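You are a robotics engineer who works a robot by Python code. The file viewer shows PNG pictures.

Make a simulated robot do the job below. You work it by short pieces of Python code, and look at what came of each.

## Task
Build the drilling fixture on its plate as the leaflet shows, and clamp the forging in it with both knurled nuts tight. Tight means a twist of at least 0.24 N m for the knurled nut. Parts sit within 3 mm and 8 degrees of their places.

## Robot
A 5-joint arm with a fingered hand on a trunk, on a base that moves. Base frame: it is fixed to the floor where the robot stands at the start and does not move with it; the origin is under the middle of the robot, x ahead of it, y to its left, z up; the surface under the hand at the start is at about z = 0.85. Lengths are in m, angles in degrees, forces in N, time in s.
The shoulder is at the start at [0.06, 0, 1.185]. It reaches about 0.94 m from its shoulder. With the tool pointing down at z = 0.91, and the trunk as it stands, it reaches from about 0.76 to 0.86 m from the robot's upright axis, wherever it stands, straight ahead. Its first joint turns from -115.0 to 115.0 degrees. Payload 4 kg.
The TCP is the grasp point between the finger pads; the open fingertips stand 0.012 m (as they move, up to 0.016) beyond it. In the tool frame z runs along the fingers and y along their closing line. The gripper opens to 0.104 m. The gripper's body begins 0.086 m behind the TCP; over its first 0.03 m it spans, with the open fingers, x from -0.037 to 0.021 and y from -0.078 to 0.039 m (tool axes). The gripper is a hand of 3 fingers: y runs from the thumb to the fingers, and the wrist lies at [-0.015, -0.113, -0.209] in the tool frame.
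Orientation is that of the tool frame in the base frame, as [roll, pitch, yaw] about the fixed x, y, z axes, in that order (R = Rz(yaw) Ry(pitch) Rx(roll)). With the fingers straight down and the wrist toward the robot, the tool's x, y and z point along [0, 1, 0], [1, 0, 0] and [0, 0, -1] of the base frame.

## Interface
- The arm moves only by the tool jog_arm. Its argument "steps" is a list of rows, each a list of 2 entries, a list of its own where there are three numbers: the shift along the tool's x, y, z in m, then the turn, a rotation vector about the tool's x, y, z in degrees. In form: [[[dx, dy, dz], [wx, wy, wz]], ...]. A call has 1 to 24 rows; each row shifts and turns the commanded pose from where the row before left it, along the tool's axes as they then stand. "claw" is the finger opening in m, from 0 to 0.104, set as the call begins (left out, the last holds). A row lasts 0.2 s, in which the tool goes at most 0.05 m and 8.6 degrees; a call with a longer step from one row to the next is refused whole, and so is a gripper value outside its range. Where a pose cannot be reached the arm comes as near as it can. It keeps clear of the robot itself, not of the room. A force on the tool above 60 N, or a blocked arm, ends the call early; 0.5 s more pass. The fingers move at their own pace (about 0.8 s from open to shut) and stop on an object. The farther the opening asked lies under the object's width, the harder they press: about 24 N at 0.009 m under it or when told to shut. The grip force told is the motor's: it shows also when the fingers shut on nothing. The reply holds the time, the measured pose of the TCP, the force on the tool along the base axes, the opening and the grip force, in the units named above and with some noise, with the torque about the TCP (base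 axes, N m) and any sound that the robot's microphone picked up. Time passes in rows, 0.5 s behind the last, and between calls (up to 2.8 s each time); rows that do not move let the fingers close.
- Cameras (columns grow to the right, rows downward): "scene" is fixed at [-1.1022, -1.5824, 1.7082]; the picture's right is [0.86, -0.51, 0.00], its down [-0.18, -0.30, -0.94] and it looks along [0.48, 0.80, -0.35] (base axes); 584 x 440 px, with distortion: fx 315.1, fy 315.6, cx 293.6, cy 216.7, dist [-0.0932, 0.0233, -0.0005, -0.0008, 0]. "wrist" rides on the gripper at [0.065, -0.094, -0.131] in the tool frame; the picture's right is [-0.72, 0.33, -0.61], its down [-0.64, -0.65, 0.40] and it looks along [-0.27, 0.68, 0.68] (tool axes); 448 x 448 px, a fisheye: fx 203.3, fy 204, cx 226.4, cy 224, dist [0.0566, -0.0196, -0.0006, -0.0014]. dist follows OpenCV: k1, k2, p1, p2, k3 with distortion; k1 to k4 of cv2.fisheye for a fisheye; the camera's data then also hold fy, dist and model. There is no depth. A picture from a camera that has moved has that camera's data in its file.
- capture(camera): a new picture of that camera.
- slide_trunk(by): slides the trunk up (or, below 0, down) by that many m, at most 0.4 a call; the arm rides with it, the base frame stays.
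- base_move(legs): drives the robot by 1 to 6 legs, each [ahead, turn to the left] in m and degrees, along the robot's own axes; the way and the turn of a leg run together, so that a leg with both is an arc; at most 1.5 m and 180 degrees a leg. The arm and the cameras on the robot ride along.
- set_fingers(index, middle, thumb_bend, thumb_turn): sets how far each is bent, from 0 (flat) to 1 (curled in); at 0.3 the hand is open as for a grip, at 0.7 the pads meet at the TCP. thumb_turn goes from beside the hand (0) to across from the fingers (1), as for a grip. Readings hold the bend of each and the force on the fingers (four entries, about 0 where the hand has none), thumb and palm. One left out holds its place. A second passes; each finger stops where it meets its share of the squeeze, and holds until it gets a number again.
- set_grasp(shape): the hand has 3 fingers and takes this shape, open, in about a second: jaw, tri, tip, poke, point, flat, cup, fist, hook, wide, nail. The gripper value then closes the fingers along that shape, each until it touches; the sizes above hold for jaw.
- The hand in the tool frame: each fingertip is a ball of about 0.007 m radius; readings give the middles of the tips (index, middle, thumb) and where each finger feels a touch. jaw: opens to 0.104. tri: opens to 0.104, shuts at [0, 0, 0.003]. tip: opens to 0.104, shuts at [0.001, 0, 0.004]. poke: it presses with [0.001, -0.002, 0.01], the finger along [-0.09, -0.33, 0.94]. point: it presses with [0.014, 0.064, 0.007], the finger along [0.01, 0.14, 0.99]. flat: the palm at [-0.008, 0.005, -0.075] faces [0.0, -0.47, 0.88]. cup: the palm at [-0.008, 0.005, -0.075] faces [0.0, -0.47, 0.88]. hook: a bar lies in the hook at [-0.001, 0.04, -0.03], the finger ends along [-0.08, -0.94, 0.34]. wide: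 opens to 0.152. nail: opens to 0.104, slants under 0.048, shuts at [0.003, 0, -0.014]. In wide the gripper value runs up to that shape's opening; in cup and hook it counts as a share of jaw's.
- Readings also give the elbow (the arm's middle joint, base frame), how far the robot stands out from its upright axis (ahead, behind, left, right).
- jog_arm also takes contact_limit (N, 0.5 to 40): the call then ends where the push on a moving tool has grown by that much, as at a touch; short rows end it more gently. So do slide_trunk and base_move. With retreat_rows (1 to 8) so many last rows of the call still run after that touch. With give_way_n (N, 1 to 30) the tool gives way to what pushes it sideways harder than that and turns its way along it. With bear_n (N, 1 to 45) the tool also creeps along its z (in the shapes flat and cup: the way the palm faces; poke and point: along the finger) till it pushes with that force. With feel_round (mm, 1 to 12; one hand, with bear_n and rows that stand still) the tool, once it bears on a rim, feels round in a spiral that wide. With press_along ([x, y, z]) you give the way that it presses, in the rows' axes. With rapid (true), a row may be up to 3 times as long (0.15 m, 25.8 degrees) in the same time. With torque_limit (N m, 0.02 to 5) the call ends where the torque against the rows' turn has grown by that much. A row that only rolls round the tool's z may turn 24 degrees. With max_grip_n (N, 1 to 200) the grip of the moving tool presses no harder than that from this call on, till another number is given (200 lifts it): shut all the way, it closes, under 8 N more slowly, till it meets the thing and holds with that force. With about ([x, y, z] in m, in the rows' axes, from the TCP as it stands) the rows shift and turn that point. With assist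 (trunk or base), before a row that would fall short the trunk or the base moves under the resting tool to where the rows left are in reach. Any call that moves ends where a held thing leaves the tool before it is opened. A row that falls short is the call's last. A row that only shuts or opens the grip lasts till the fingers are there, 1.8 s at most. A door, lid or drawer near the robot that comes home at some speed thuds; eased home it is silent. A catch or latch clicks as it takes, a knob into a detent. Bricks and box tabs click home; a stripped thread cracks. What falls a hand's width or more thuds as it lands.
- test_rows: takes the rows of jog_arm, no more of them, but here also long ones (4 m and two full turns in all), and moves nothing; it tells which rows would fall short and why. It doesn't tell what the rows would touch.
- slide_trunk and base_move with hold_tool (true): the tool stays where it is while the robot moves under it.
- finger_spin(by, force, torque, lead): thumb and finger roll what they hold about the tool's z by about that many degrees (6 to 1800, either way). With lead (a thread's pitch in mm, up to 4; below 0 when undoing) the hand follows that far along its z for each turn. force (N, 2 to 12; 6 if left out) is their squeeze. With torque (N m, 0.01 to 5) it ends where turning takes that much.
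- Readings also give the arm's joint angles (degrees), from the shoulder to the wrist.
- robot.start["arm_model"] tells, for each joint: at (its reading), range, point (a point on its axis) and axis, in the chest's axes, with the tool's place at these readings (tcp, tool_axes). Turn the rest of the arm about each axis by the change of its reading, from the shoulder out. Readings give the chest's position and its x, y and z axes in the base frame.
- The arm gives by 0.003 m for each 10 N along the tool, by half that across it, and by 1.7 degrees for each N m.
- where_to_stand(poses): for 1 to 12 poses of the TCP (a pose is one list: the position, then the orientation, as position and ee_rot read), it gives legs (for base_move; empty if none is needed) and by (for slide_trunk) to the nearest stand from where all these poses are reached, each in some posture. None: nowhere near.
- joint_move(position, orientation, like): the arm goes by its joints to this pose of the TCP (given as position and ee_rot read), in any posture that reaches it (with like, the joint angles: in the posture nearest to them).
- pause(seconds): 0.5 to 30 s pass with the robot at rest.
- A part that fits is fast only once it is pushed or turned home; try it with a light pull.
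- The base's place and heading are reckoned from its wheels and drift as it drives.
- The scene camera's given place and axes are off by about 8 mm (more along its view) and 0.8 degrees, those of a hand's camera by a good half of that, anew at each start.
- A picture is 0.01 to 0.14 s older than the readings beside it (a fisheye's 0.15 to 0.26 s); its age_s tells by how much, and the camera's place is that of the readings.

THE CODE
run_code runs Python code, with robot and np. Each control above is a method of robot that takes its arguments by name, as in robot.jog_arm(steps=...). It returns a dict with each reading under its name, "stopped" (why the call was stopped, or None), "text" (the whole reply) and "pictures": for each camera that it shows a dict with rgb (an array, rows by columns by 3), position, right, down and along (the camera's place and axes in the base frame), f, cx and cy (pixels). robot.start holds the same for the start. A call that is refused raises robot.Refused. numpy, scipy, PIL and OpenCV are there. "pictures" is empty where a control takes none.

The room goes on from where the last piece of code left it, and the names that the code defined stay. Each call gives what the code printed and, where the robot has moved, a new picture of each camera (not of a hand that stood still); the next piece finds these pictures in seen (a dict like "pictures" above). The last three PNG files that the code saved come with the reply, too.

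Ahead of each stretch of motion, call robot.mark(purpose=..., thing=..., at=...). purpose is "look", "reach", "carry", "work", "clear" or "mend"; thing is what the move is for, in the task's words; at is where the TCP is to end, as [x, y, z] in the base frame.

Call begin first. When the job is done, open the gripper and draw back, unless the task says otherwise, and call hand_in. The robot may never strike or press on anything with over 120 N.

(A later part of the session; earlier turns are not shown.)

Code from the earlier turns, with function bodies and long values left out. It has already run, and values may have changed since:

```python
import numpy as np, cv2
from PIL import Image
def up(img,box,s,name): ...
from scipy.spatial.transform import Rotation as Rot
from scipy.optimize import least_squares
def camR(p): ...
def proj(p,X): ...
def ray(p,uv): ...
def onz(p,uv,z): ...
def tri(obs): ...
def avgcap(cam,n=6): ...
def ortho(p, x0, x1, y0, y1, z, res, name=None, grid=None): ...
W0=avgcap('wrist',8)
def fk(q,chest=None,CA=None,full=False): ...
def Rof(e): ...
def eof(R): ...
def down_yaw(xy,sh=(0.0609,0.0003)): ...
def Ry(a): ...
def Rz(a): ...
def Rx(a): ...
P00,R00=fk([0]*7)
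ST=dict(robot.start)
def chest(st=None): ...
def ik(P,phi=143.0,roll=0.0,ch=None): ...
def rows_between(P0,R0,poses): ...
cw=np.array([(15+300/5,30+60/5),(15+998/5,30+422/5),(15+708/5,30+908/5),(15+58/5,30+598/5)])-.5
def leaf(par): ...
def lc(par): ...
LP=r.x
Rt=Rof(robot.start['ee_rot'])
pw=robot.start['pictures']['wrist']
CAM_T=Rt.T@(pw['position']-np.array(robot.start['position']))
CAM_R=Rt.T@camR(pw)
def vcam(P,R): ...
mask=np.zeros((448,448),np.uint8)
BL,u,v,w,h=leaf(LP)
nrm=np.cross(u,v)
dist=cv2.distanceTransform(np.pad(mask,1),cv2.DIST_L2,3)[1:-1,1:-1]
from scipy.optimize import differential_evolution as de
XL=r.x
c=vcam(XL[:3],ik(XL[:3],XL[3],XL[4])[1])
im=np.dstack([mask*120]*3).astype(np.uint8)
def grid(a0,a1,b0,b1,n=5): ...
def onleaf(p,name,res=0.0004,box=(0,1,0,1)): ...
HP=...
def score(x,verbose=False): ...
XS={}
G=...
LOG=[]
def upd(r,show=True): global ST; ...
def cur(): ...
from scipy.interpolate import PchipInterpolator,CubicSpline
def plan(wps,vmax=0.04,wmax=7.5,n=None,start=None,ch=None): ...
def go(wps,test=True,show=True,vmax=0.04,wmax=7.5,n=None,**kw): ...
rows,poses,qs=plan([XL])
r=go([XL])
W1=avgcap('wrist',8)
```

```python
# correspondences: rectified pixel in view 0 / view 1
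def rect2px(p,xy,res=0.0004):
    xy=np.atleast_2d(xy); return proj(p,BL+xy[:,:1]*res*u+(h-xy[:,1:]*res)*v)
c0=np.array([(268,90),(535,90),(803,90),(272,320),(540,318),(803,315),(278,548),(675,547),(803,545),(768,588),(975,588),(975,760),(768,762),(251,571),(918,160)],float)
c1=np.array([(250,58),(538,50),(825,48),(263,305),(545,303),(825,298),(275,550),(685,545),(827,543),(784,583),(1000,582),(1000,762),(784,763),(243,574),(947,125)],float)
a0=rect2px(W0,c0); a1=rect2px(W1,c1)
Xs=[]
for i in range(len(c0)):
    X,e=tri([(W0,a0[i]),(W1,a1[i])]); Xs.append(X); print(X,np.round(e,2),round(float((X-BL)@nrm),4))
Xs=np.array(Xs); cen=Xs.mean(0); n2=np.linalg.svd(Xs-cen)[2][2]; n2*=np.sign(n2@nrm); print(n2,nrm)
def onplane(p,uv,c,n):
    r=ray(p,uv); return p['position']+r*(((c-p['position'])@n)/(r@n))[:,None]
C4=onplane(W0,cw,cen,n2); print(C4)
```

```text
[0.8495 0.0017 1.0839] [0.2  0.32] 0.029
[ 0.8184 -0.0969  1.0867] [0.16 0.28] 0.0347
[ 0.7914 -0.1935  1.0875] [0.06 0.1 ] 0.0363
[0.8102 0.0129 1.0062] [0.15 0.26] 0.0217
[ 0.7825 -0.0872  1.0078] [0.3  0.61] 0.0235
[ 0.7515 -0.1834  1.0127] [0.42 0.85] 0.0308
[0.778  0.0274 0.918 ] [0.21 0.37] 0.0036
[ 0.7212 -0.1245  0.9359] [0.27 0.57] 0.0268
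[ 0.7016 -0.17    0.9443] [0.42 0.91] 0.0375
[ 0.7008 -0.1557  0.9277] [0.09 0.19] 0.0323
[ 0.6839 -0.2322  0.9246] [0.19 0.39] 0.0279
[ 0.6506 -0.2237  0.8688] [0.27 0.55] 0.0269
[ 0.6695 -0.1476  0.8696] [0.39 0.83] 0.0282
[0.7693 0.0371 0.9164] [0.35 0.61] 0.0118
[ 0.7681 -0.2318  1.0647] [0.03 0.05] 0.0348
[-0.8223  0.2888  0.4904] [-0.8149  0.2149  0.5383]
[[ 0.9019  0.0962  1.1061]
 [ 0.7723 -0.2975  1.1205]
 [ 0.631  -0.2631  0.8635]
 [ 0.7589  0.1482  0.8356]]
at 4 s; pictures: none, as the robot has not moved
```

```python
def leaf(par):
    x,y,yaw,tilt,w,h=par; u=np.array([np.sin(np.radians(yaw)),-np.cos(np.radians(yaw)),0]); n=np.array([np.cos(np.radians(yaw)),np.sin(np.radians(yaw)),0])
    v=n*np.sin(np.radians(tilt))+np.array([0,0,1])*np.cos(np.radians(tilt)); BL=np.array([x,y,0.856])
    return BL,u,v,w,h
r=least_squares(lambda p:(proj(W0,lc(p))-cw)[1:].ravel(),LP); LP=r.x; print(LP,lc(LP))
BL,u,v,w,h=leaf(LP); nrm=np.cross(u,v)
G=grid(.42,.95,.03,.3)
r=de(score,[(0.4,0.85),(-0.45,0.2),(0.9,1.3),(60,190),(-150,150)],seed=1,maxiter=80,popsize=20,polish=False); print(r.x,r.fun); score(r.x,True)
G=grid(.66,.95,.03,.3)
r=de(score,[(0.4,0.85),(-0.45,0.2),(0.9,1.3),(60,190),(-150,150)],seed=1,maxiter=80,popsize=20,polish=False); print(r.x,r.fun); score(r.x,True); X2=r.x
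rows,poses,qs=plan([X2]); print(len(rows)); print(robot.test_rows(steps=rows)['text'])
for (P,R),q in zip(poses,qs):
    hp=P+HP@R.T; pts=fk(q,*[np.array(ST[k]) for k in('chest position','chest axes')],full=True)[2]
    print(((hp-BL)@nrm).min().round(3),hp[:,2].min().round(3),pts[3],pts[5])
```

```text
[  0.7421   0.1383 -14.7768  32.5677   0.4179   0.3018] [[ 0.8992  0.0969  1.1103]
 [ 0.7926 -0.3072  1.1103]
 [ 0.6355 -0.2658  0.856 ]
 [ 0.7421  0.1383  0.856 ]]
[  0.6715  -0.16     1.017   78.3786 -45.4382] 0.05276827668151435
[ 13.4  55.2   0.  115.7   0.  -92.5 -45.4] 1.0 0.6884495438813637 1.0216122737145994 1.2723394168653341 0.05015434391758338 0.9273911158141276
[ 0.6437 -0.2515  0.9938 85.3824 -4.6891] -0.038975729028447786
[ 24.5  54.2   0.  115.5   0.  -84.4  -4.7] 1.0 0.8463724448063722 1.059851543056837 1.159310717619241 0.049998881484923804 0.9159785061858714
12
every row is in reach
fingertips at the last pose, as now bent (base frame): [[0.676, -0.257, 1.041], [0.67, -0.272, 1.042], [0.612, -0.242, 0.943]]
0.046 1.06 [ 0.2566 -0.0332  1.4631] [ 0.5046 -0.0754  1.2104]
0.044 1.048 [ 0.26   -0.037   1.4601] [ 0.4984 -0.0815  1.1987]
0.042 1.03 [ 0.266  -0.0433  1.4548] [ 0.4891 -0.0906  1.1806]
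0.041 1.012 [ 0.2729 -0.0504  1.4481] [ 0.4799 -0.0997  1.162 ]
0.04 0.996 [ 0.2806 -0.0583  1.44  ] [ 0.4709 -0.1088  1.1427]
0.04 0.98 [ 0.2889 -0.067   1.4304] [ 0.4619 -0.1179  1.1227]
0.041 0.965 [ 0.2977 -0.0767  1.4189] [ 0.4533 -0.127   1.102 ]
0.042 0.951 [ 0.3067 -0.0872  1.4056] [ 0.4449 -0.1362  1.0805]
0.044 0.938 [ 0.3156 -0.0985  1.3902] [ 0.4369 -0.1454  1.0582]
0.047 0.927 [ 0.3239 -0.1104  1.3728] [ 0.4293 -0.1547  1.0351]
0.049 0.919 [ 0.329  -0.1186  1.3601] [ 0.4246 -0.1609  1.0192]
0.05 0.916 [ 0.3314 -0.1228  1.3535] [ 0.4223 -0.1641  1.0112]
at 4 s; pictures: scene, wrist
```

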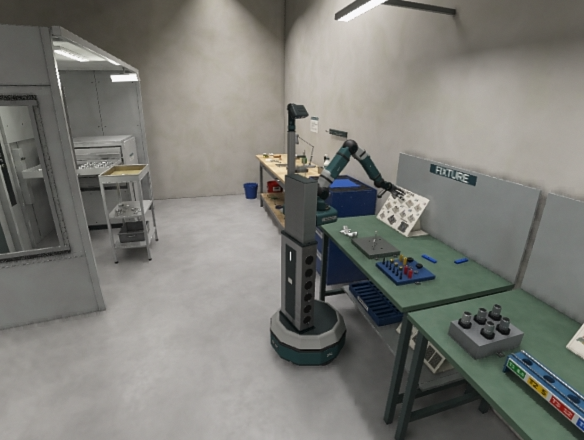

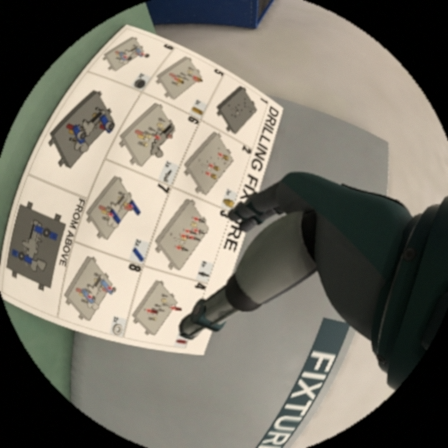

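```python
G=np.r_[grid(.7,.93,.03,.28),grid(.7,.93,.03,.28),grid(.35,.6,.05,.28)]
r=de(score,[(0.4,0.85),(-0.45,0.2),(0.9,1.3),(80,190),(-150,150)],seed=1,maxiter=80,popsize=20,polish=False); print(r.x,r.fun); score(r.x,True); X2=r.x
rows,poses,qs=plan([X2]); cl=min((((P+HP@R.T)-BL)@nrm).min() for P,R in poses); print(cl)
assert cl>0.035
robot.mark(purpose='look',thing='leaflet',at=X2[:3].tolist())
r=go([X2])
W2=avgcap('wrist',10); onleaf(W2,'a.png',0.00013,(.6,1.02,-.03,.36)); onleaf(W2,'b.png',0.0002,(.2,.8,-.03,.66)); onleaf(W2,'c.png',0.0002,(.45,1.02,.3,.92))
```

```text
[  0.6724  -0.1549   1.0231  80.6493 -48.6487] 0.052020731774322856
[ 12.7  52.7   0.  117.    0.  -89.1 -48.6] 1.0 0.7482042673028698 1.0182012524006652 1.231710197455003 0.05002464679920598 0.9360020934602654
0.04361842766198439
clock: 5.6
position: [0.67, -0.155, 1.0238]
ee_rot: [113.3, 47.6, 67.0]
ft_force: [-0.1, 0.1, -0.1]
torque: [0.01, -0.03, 0.04]
grip_width: 0.1035
finger_force: 0.1
shape: jaw
bend: [0.3, 0.3, 0.3, 0.97]
finger forces: [0.0, 0.1, 0.1, 0.0, 0.0, 0.0]
fingertips: [[0.0059, 0.0578, 0.0037], [-0.0106, 0.0596, 0.004], [0.0, -0.0589, 0.0016]]
joint angles: [12.8, 52.2, 0.0, 117.6, 0.0, -89.0, -48.5]
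elbow: [0.3423, -0.0656, 1.3632]
joints allow a turn about the tool's z of: [0.0, 0.0]
trunk travel left (down, up): [-0.698, 0.292]
robot x, y, heading: [0.0022, -0.0002, -0.0]
stands out: [0.72, 0.286, 0.326, 0.326]
chest position: [0.0009, 0.0004, 1.1852]
chest axes: [[1.0, 0.0, 0.0], [0.0, 1.0, -0.0002], [0.0, 0.0002, 1.0]]
at 6 s; pictures: scene, wrist, a.png, b.png, c.png
```

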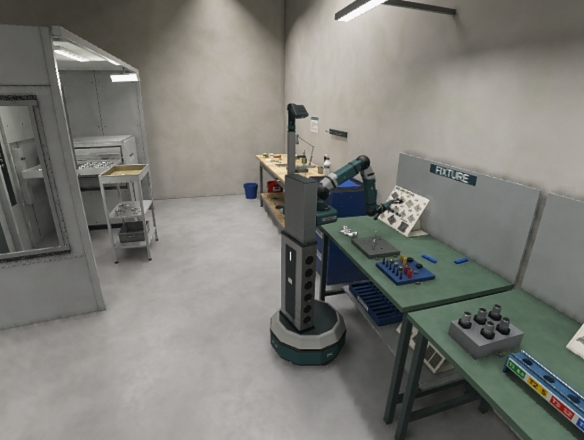

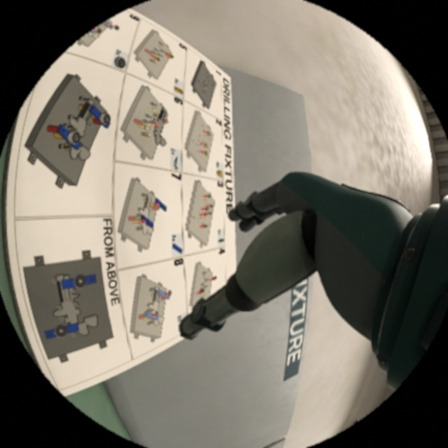

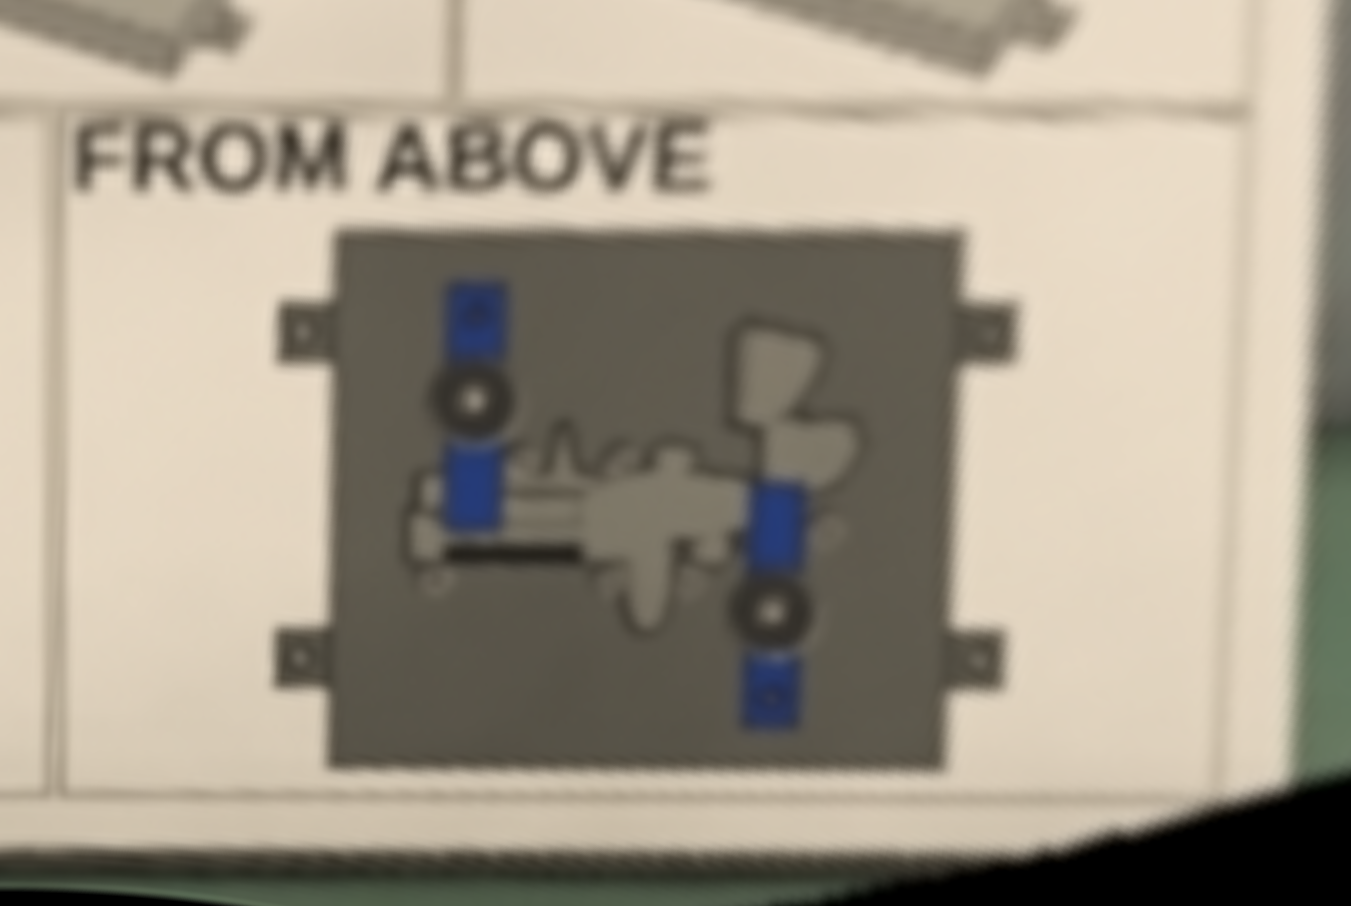

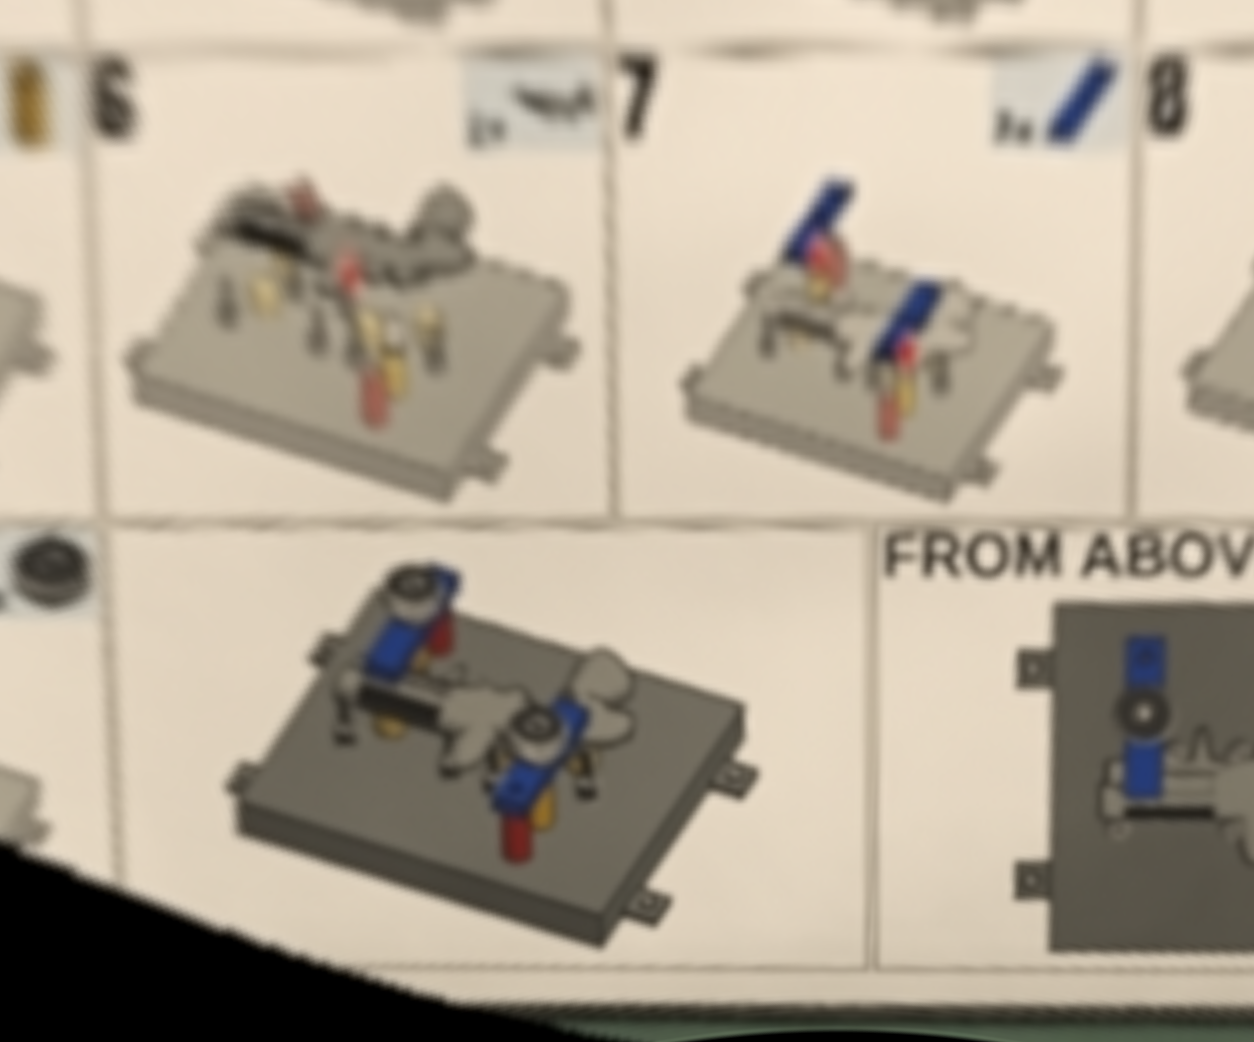

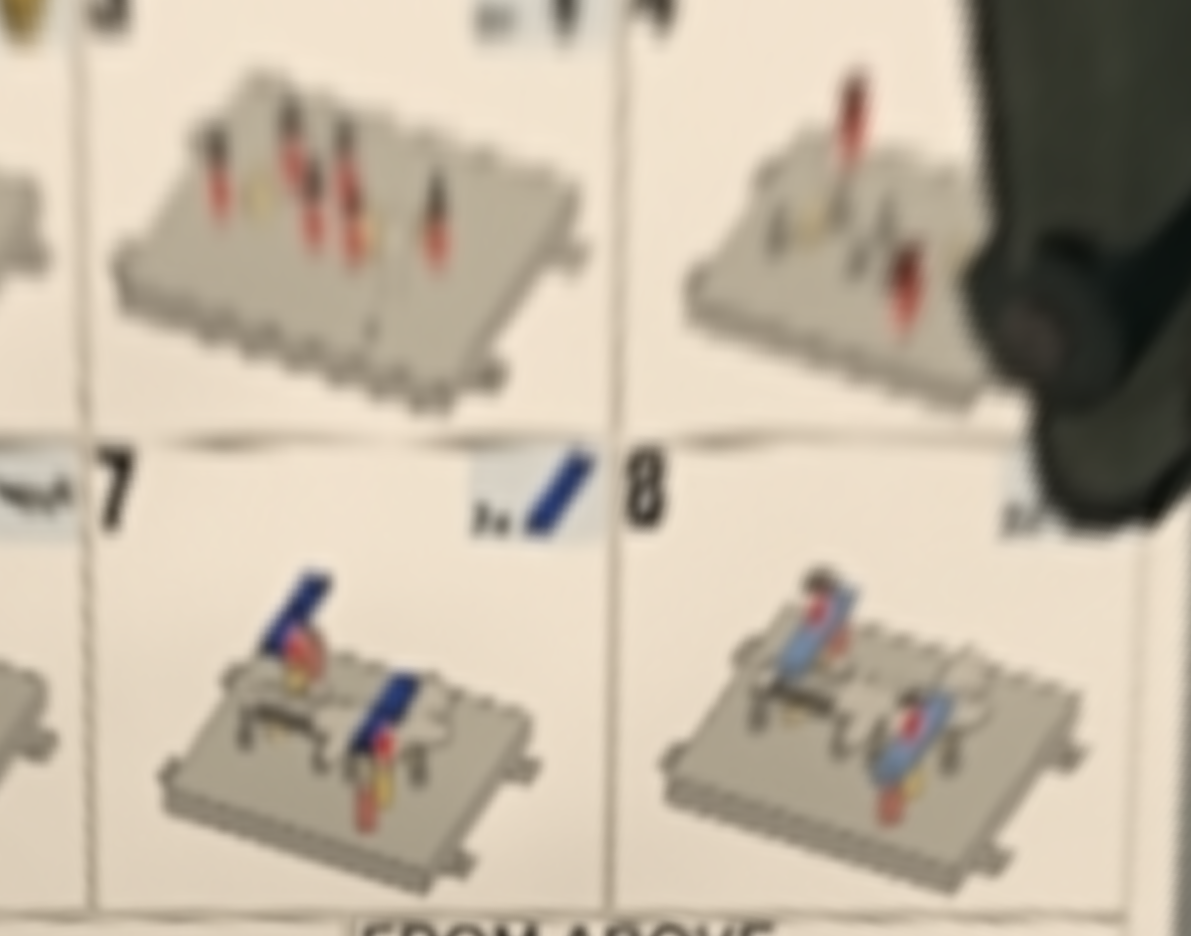

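```python
import pickle
def tcp_of(p):
    R=camR(p)@CAM_R.T; return p['position']-R@CAM_T,R
print(tcp_of(W1)[0],eof(tcp_of(W1)[1]),tcp_of(W2)[0],eof(tcp_of(W2)[1]),tcp_of(W0)[0],eof(tcp_of(W0)[1]))
print(eof(ik(X2[:3],X2[3],X2[4])[1]))
S2=avgcap('scene',12)
up(S2['rgb'],(320,215,490,305),8,'a.png')
up(S2['rgb'],(250,200,450,440),5,'b.png')
ortho(W0,0.0,0.6,-0.9,0.15,0.875,0.0008,'c.png',0.05)
```

```text
[ 0.7079 -0.1329  1.1027] [175.1171  59.7714 124.7103] [ 0.6684 -0.1548  1.0258] [113.2706  47.7883  66.7907] [ 0.3888 -0.2007  1.2017] [-179.9   -0.3   55.8]
[113.0043  47.8012  66.7986]
at 6 s; pictures: a.png, b.png, c.png
```

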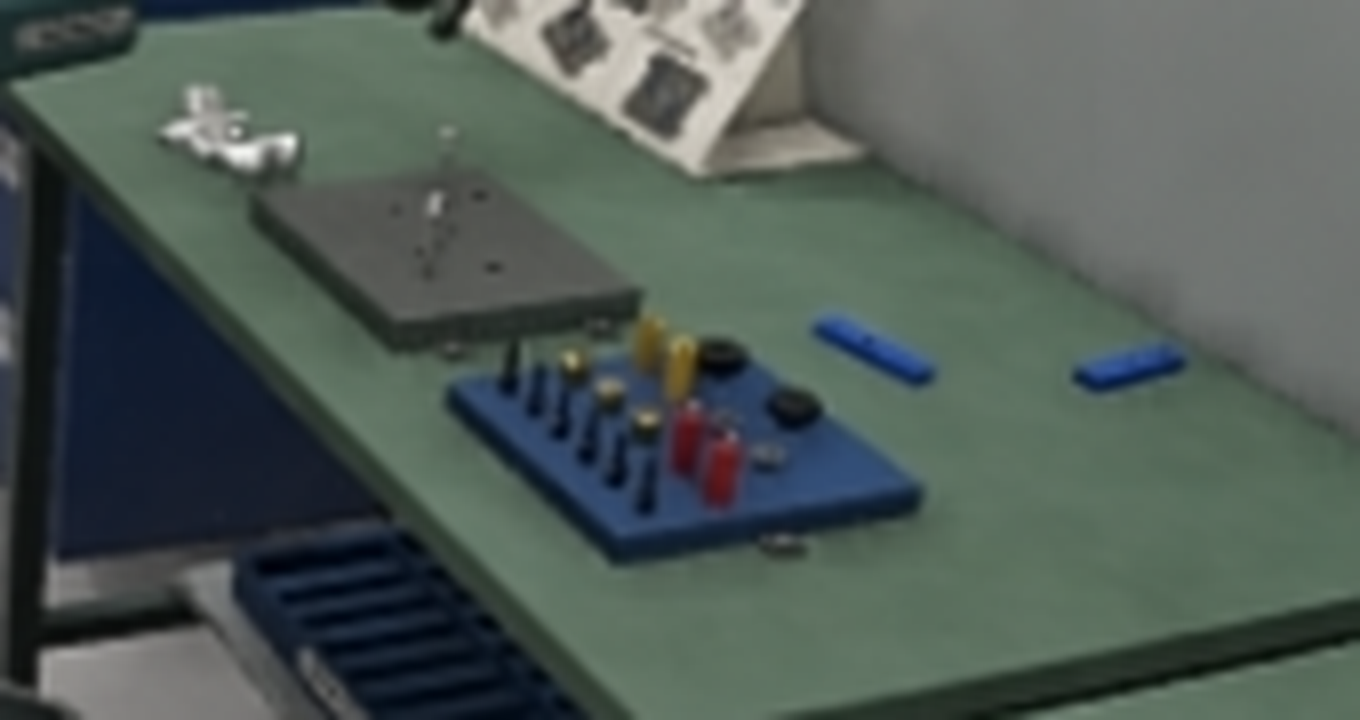

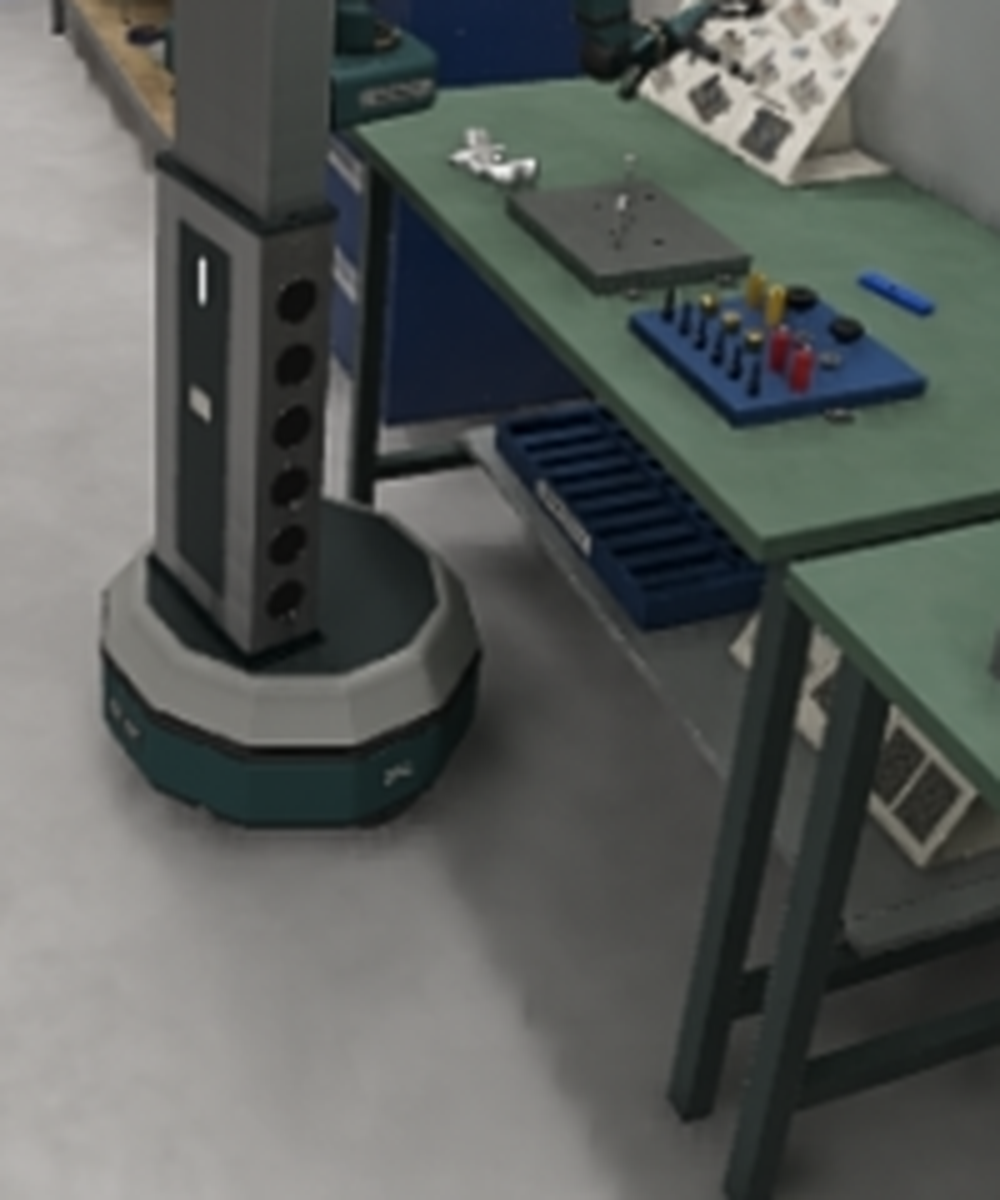

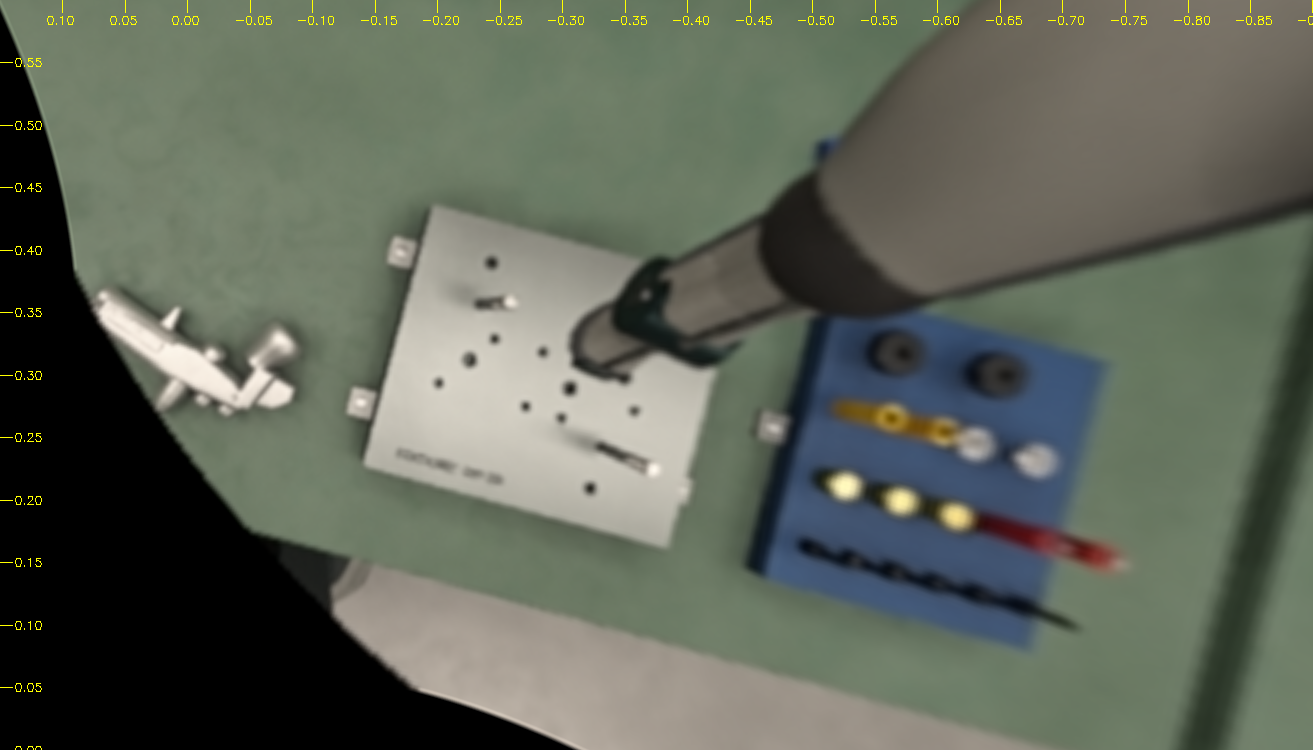

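```python
def adj(p,rv,dt=(0,0,0)):
    q=dict(p); M=Rot.from_rotvec(rv).as_matrix()@camR(p); q['right'],q['down'],q['along']=M[:,0],M[:,1],M[:,2]; q['position']=p['position']+np.asarray(dt); return q
Xw=np.array([(0.228,-0.141,.875),(0.161,-0.385,.875),(0.369,-0.441,.875),(0.436,-0.197,.875),(0.139,-0.462,.872),(0.079,-0.675,.872),(0.31,-0.737,.872),(0.6355,-0.2658,0.856)])
sz=lambda pts:np.array(pts,float)/8+[320-.5,215-.5]
uvs=sz([(250,197),(392,322),(642,290),(480,168),(447,385),(617,540),(922,485),(700,178)])
r=least_squares(lambda x:np.r_[(proj(adj(S2,x[:3],x[3:]),Xw)-uvs).ravel(),x[3:]/0.01],np.zeros(6)); print(np.degrees(r.x[:3]),r.x[3:],r.fun.round(1)); SADJ=r.x
Sc=adj(S2,SADJ[:3],SADJ[3:])
print('strap1',onz(Sc,sz([(828,320),(922,372)]),0.858)); print('strap2',onz(Sc,sz([(1083,377),(1178,352)]),0.858))
sb=lambda pts:np.array(pts,float)/5+[250-.5,200-.5]
print('bench corners',onz(Sc,sb([(355,130),(762,543)]),0.85)); print('legs',onz(Sc,sb([(692,1115)]),0))
ortho(Sc,0.0,0.9,-1.05,0.25,0.856,0.001,'a.png',0.05)
```

```text
[-0.0775 -1.357   0.1242] [ 0.0028 -0.0012 -0.0002] [ 0.1 -0.4  0.5  0.6  0.3  0.7 -0.2  0.3  0.2 -0.7  0.  -0.3  0.   0.3 -0.9 -0.5  0.3 -0.1 -0. ]
strap1 [[ 0.4935 -0.5202  0.858 ]
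 [ 0.483  -0.6141  0.858 ]]
strap2 [[ 0.5853 -0.6827  0.858 ]
 [ 0.6907 -0.6966  0.858 ]]
bench corners [[ 0.2281  0.2054  0.85  ]
 [-0.0477 -0.8257  0.85  ]]
legs [[ 0.045  -0.8141  0.    ]]
at 6 s; pictures: a.png
```

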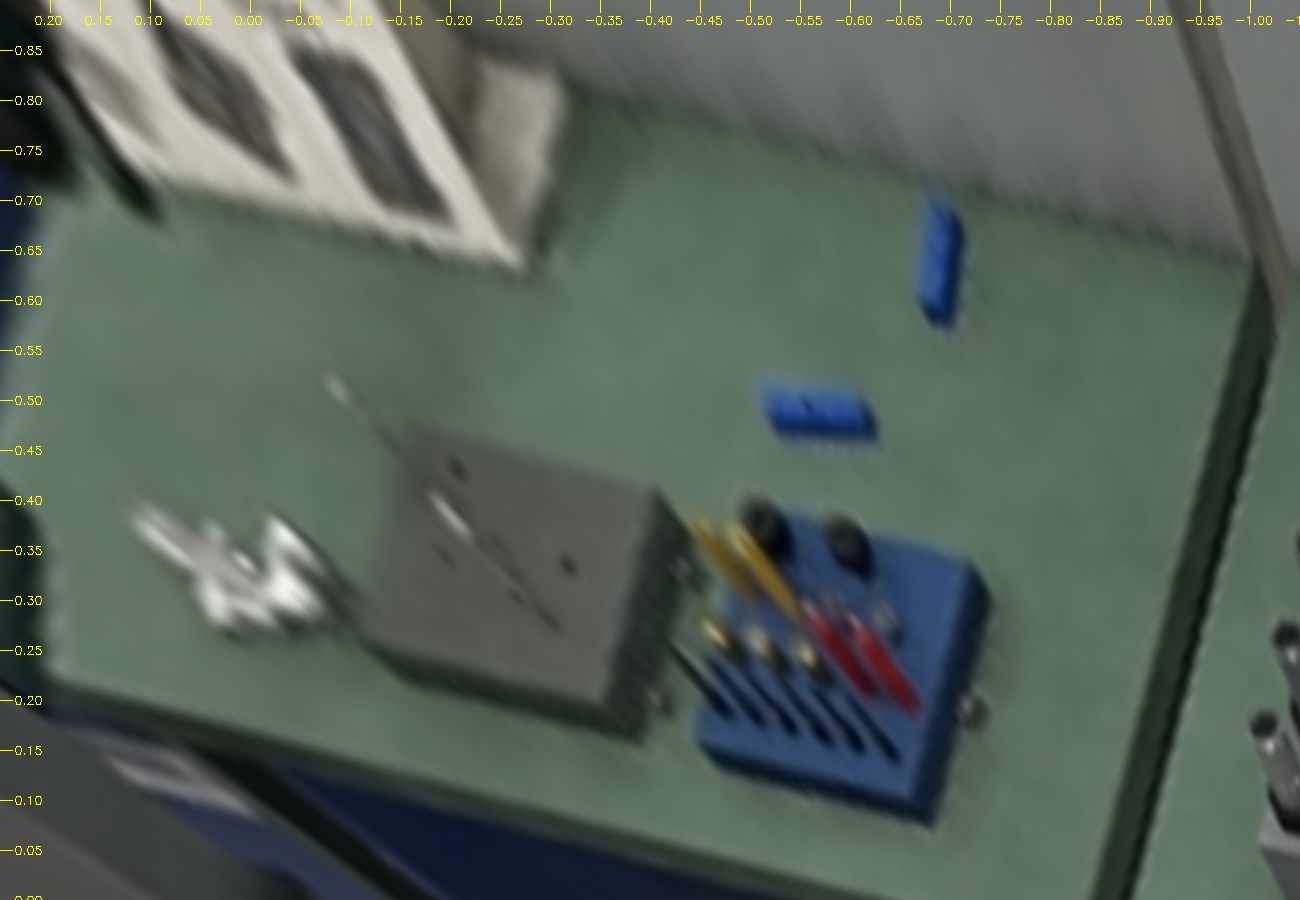

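```python
BA=-15.2
def b2w(d,l): a=np.radians(BA); return np.array([d*np.cos(a)-l*np.sin(a),d*np.sin(a)+l*np.cos(a)])
def w2b(x,y): a=np.radians(BA); return np.array([x*np.cos(a)+y*np.sin(a),-x*np.sin(a)+y*np.cos(a)])
def draw(p,box,s,polys,name,pts=()):
    im=Image.fromarray(p['rgb']).crop(box); im=np.array(im.resize((int(im.width*s),int(im.height*s)),Image.BICUBIC))
    tr=lambda X:((proj(p,X)+.5-np.array(box[:2]))*s-.5)
    for X,c in polys: cv2.polylines(im,[(tr(X)*16).astype(np.int32)],False,c,1,cv2.LINE_AA,4)
    for X,c in pts:
        for a in tr(X): cv2.drawMarker(im,(int(round(a[0])),int(round(a[1]))),c,cv2.MARKER_CROSS,9,1)
    Image.fromarray(im).save(name); return im
def circ(c,r,n=48): t=np.linspace(0,2*np.pi,n); return np.c_[c[0]+r*np.cos(t),c[1]+r*np.sin(t),np.full(n,c[2])]
pol=[(circ((0.04,0,z),0.326),(255,255,0)) for z in(0.03,0.17)]
for d,l in[(0.22,-0.775),(0.22,0.22)]:
    pol.append((np.array([np.r_[b2w(d,l),z] for z in np.linspace(0,.82,10)]),(255,0,0)))
for x,y in[(-.05,-.1),(-.2,-.1),(-.2,.1)]: pol.append((np.array([[x,y,z] for z in np.linspace(.25,.95,10)]),(0,255,255)))
pol.append((np.array([[0.06,0,z] for z in np.linspace(.9,1.185,4)]),(255,0,255)))
draw(Sc,(250,160,450,440),4.5,pol,'a.png')
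print('leg tops',[w2b(*x[:2]) for x in onz(Sc,sb([(790,590),(377,180)]),0.80)])
print('TCP check',proj(Sc,tcp_of(W2)[0]))
up(S2['rgb'],(285,95,425,230),8,'b.png')
```

```text
leg tops [array([ 0.2017, -0.8215]), array([0.1746, 0.1793])]
TCP check [[400.3949 208.327 ]]
at 6 s; pictures: a.png, b.png
```

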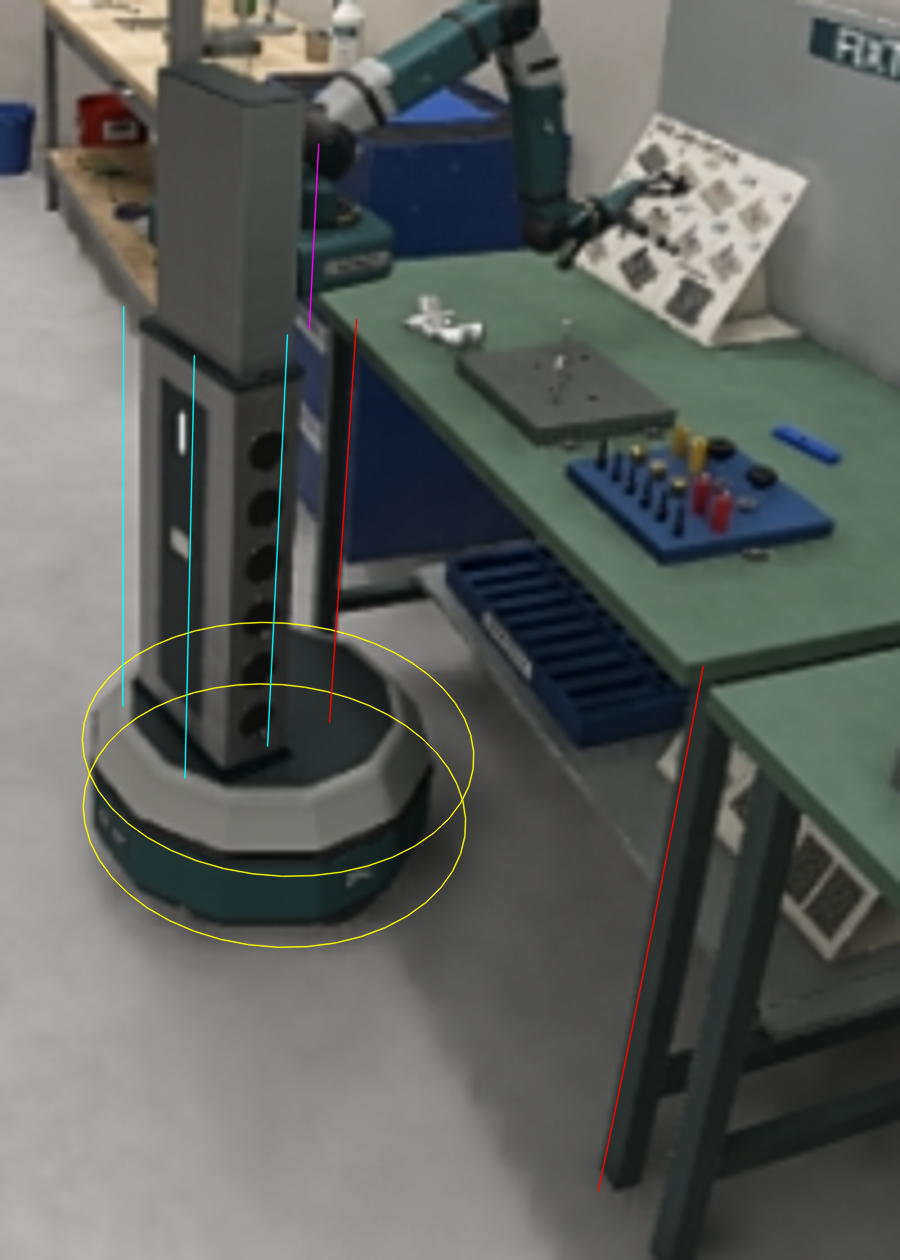

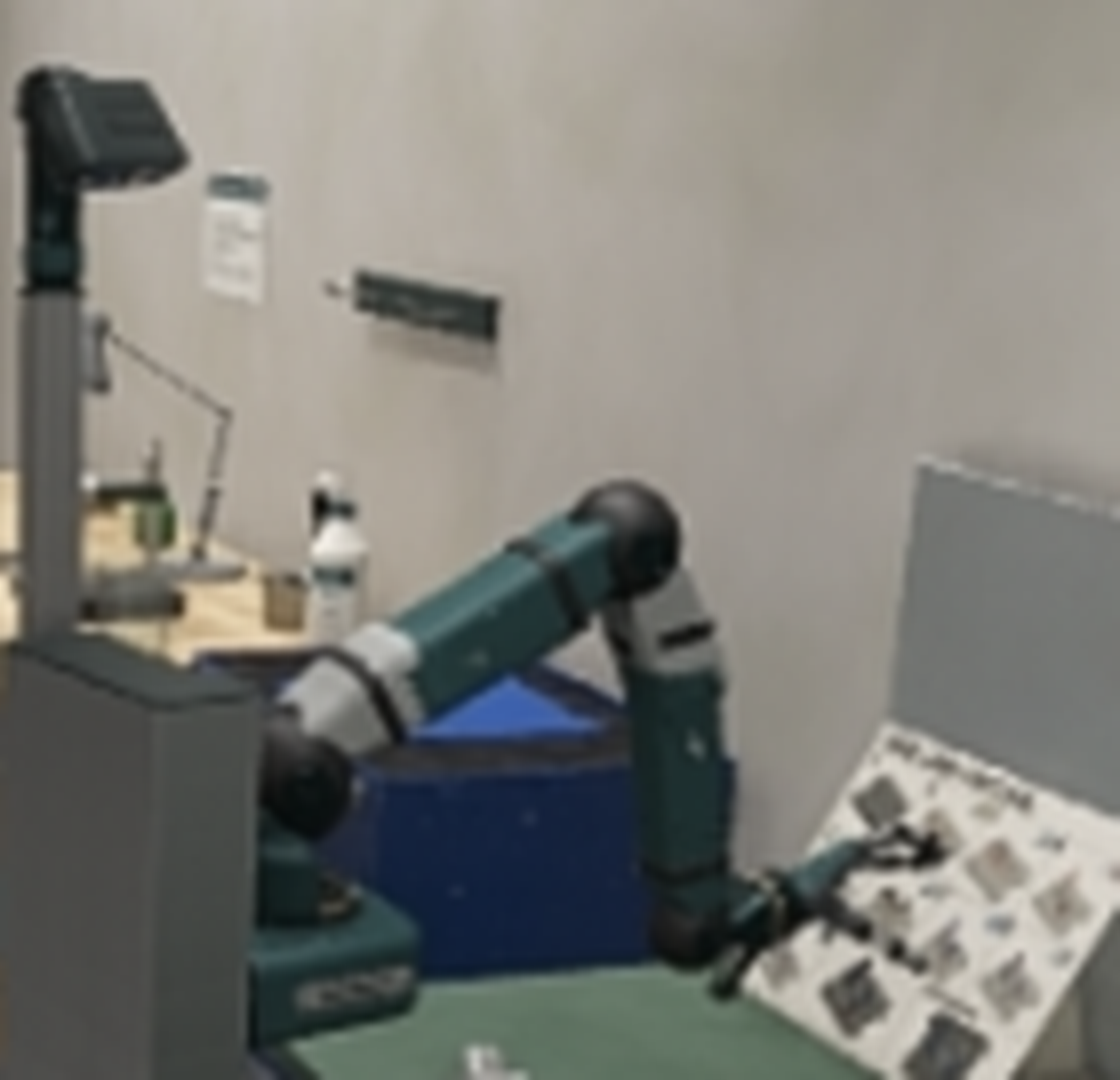

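```python
def settled(n=5):
    global LASTW
    LASTW=avgcap('wrist',n); return tcp_of(LASTW)
def phiroll(R,ch=None):
    c,C=ch if ch is not None else chest(); a=Rot.from_matrix(C.T@R@R00.T).as_euler('ZYZ',degrees=True); return a[1],a[2]
def cur():
    P,R=settled(); return (P,R)+phiroll(R)
print(cur())
T=[0.47,0.0,0.99]
rows,poses,qs=plan([T]); print(len(rows),qs[-1]); print(min((((P+HP@R.T)-BL)@nrm).min() for P,R in poses),min((P+HP@R.T)[:,2].min() for P,R in poses))
robot.mark(purpose='clear',thing='leaflet',at=T)
r=go([T],claw=0.028)
W3=avgcap('wrist',10); print(tcp_of(W3)[0],eof(tcp_of(W3)[1]),eof(ik(T)[1]))
up(W3['rgb'],(150,130,448,400),4,'a.png')
ortho(W3,0.2,0.44,-0.14,0.14,0.87,0.00025,'b.png',0.02)
```

```text
(array([ 0.6684, -0.1548,  1.0258]), array([[ 0.2648,  0.6313,  0.729 ],
       [ 0.6175,  0.4696, -0.6309],
       [-0.7407,  0.6172, -0.2654]]), np.float64(80.82299171724146), np.float64(-48.60327003236006))
13 [  2.159   13.3832   0.     142.2391   0.     -12.6223   0.    ]
0.059298802847299555 0.9444004733577628
clock: 8.5
position: [0.4707, -0.0023, 0.9893]
ee_rot: [179.7, 0.1, 87.9]
ft_force: [0.2, 0.0, -0.5]
torque: [0.0, -0.03, -0.01]
grip_width: 0.0279
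finger_force: 0.0
shape: jaw
bend: [0.59, 0.59, 0.59, 1.0]
finger forces: [0.0, 0.0, 0.1, 0.1, 0.1, 0.0]
fingertips: [[0.0058, 0.0205, 0.0038], [-0.0116, 0.0216, 0.004], [0.0009, -0.0214, 0.0035]]
joint angles: [2.3, 13.8, 0.0, 142.0, 0.0, -13.2, -0.2]
elbow: [0.1767, -0.0054, 1.5045]
joints allow a turn about the tool's z of: [0.0, 0.0]
trunk travel left (down, up): [-0.698, 0.292]
robot x, y, heading: [0.0022, -0.0002, -0.0]
stands out: [0.53, 0.286, 0.326, 0.326]
chest position: [0.0008, 0.0003, 1.1852]
chest axes: [[1.0, 0.0, 0.0001], [0.0, 1.0, -0.0001], [-0.0001, 0.0001, 1.0]]
[ 0.4716 -0.0008  0.989 ] [179.824    0.172   87.7839] [179.9995   0.0048  87.8527]
at 9 s; pictures: scene, wrist, a.png, b.png
```

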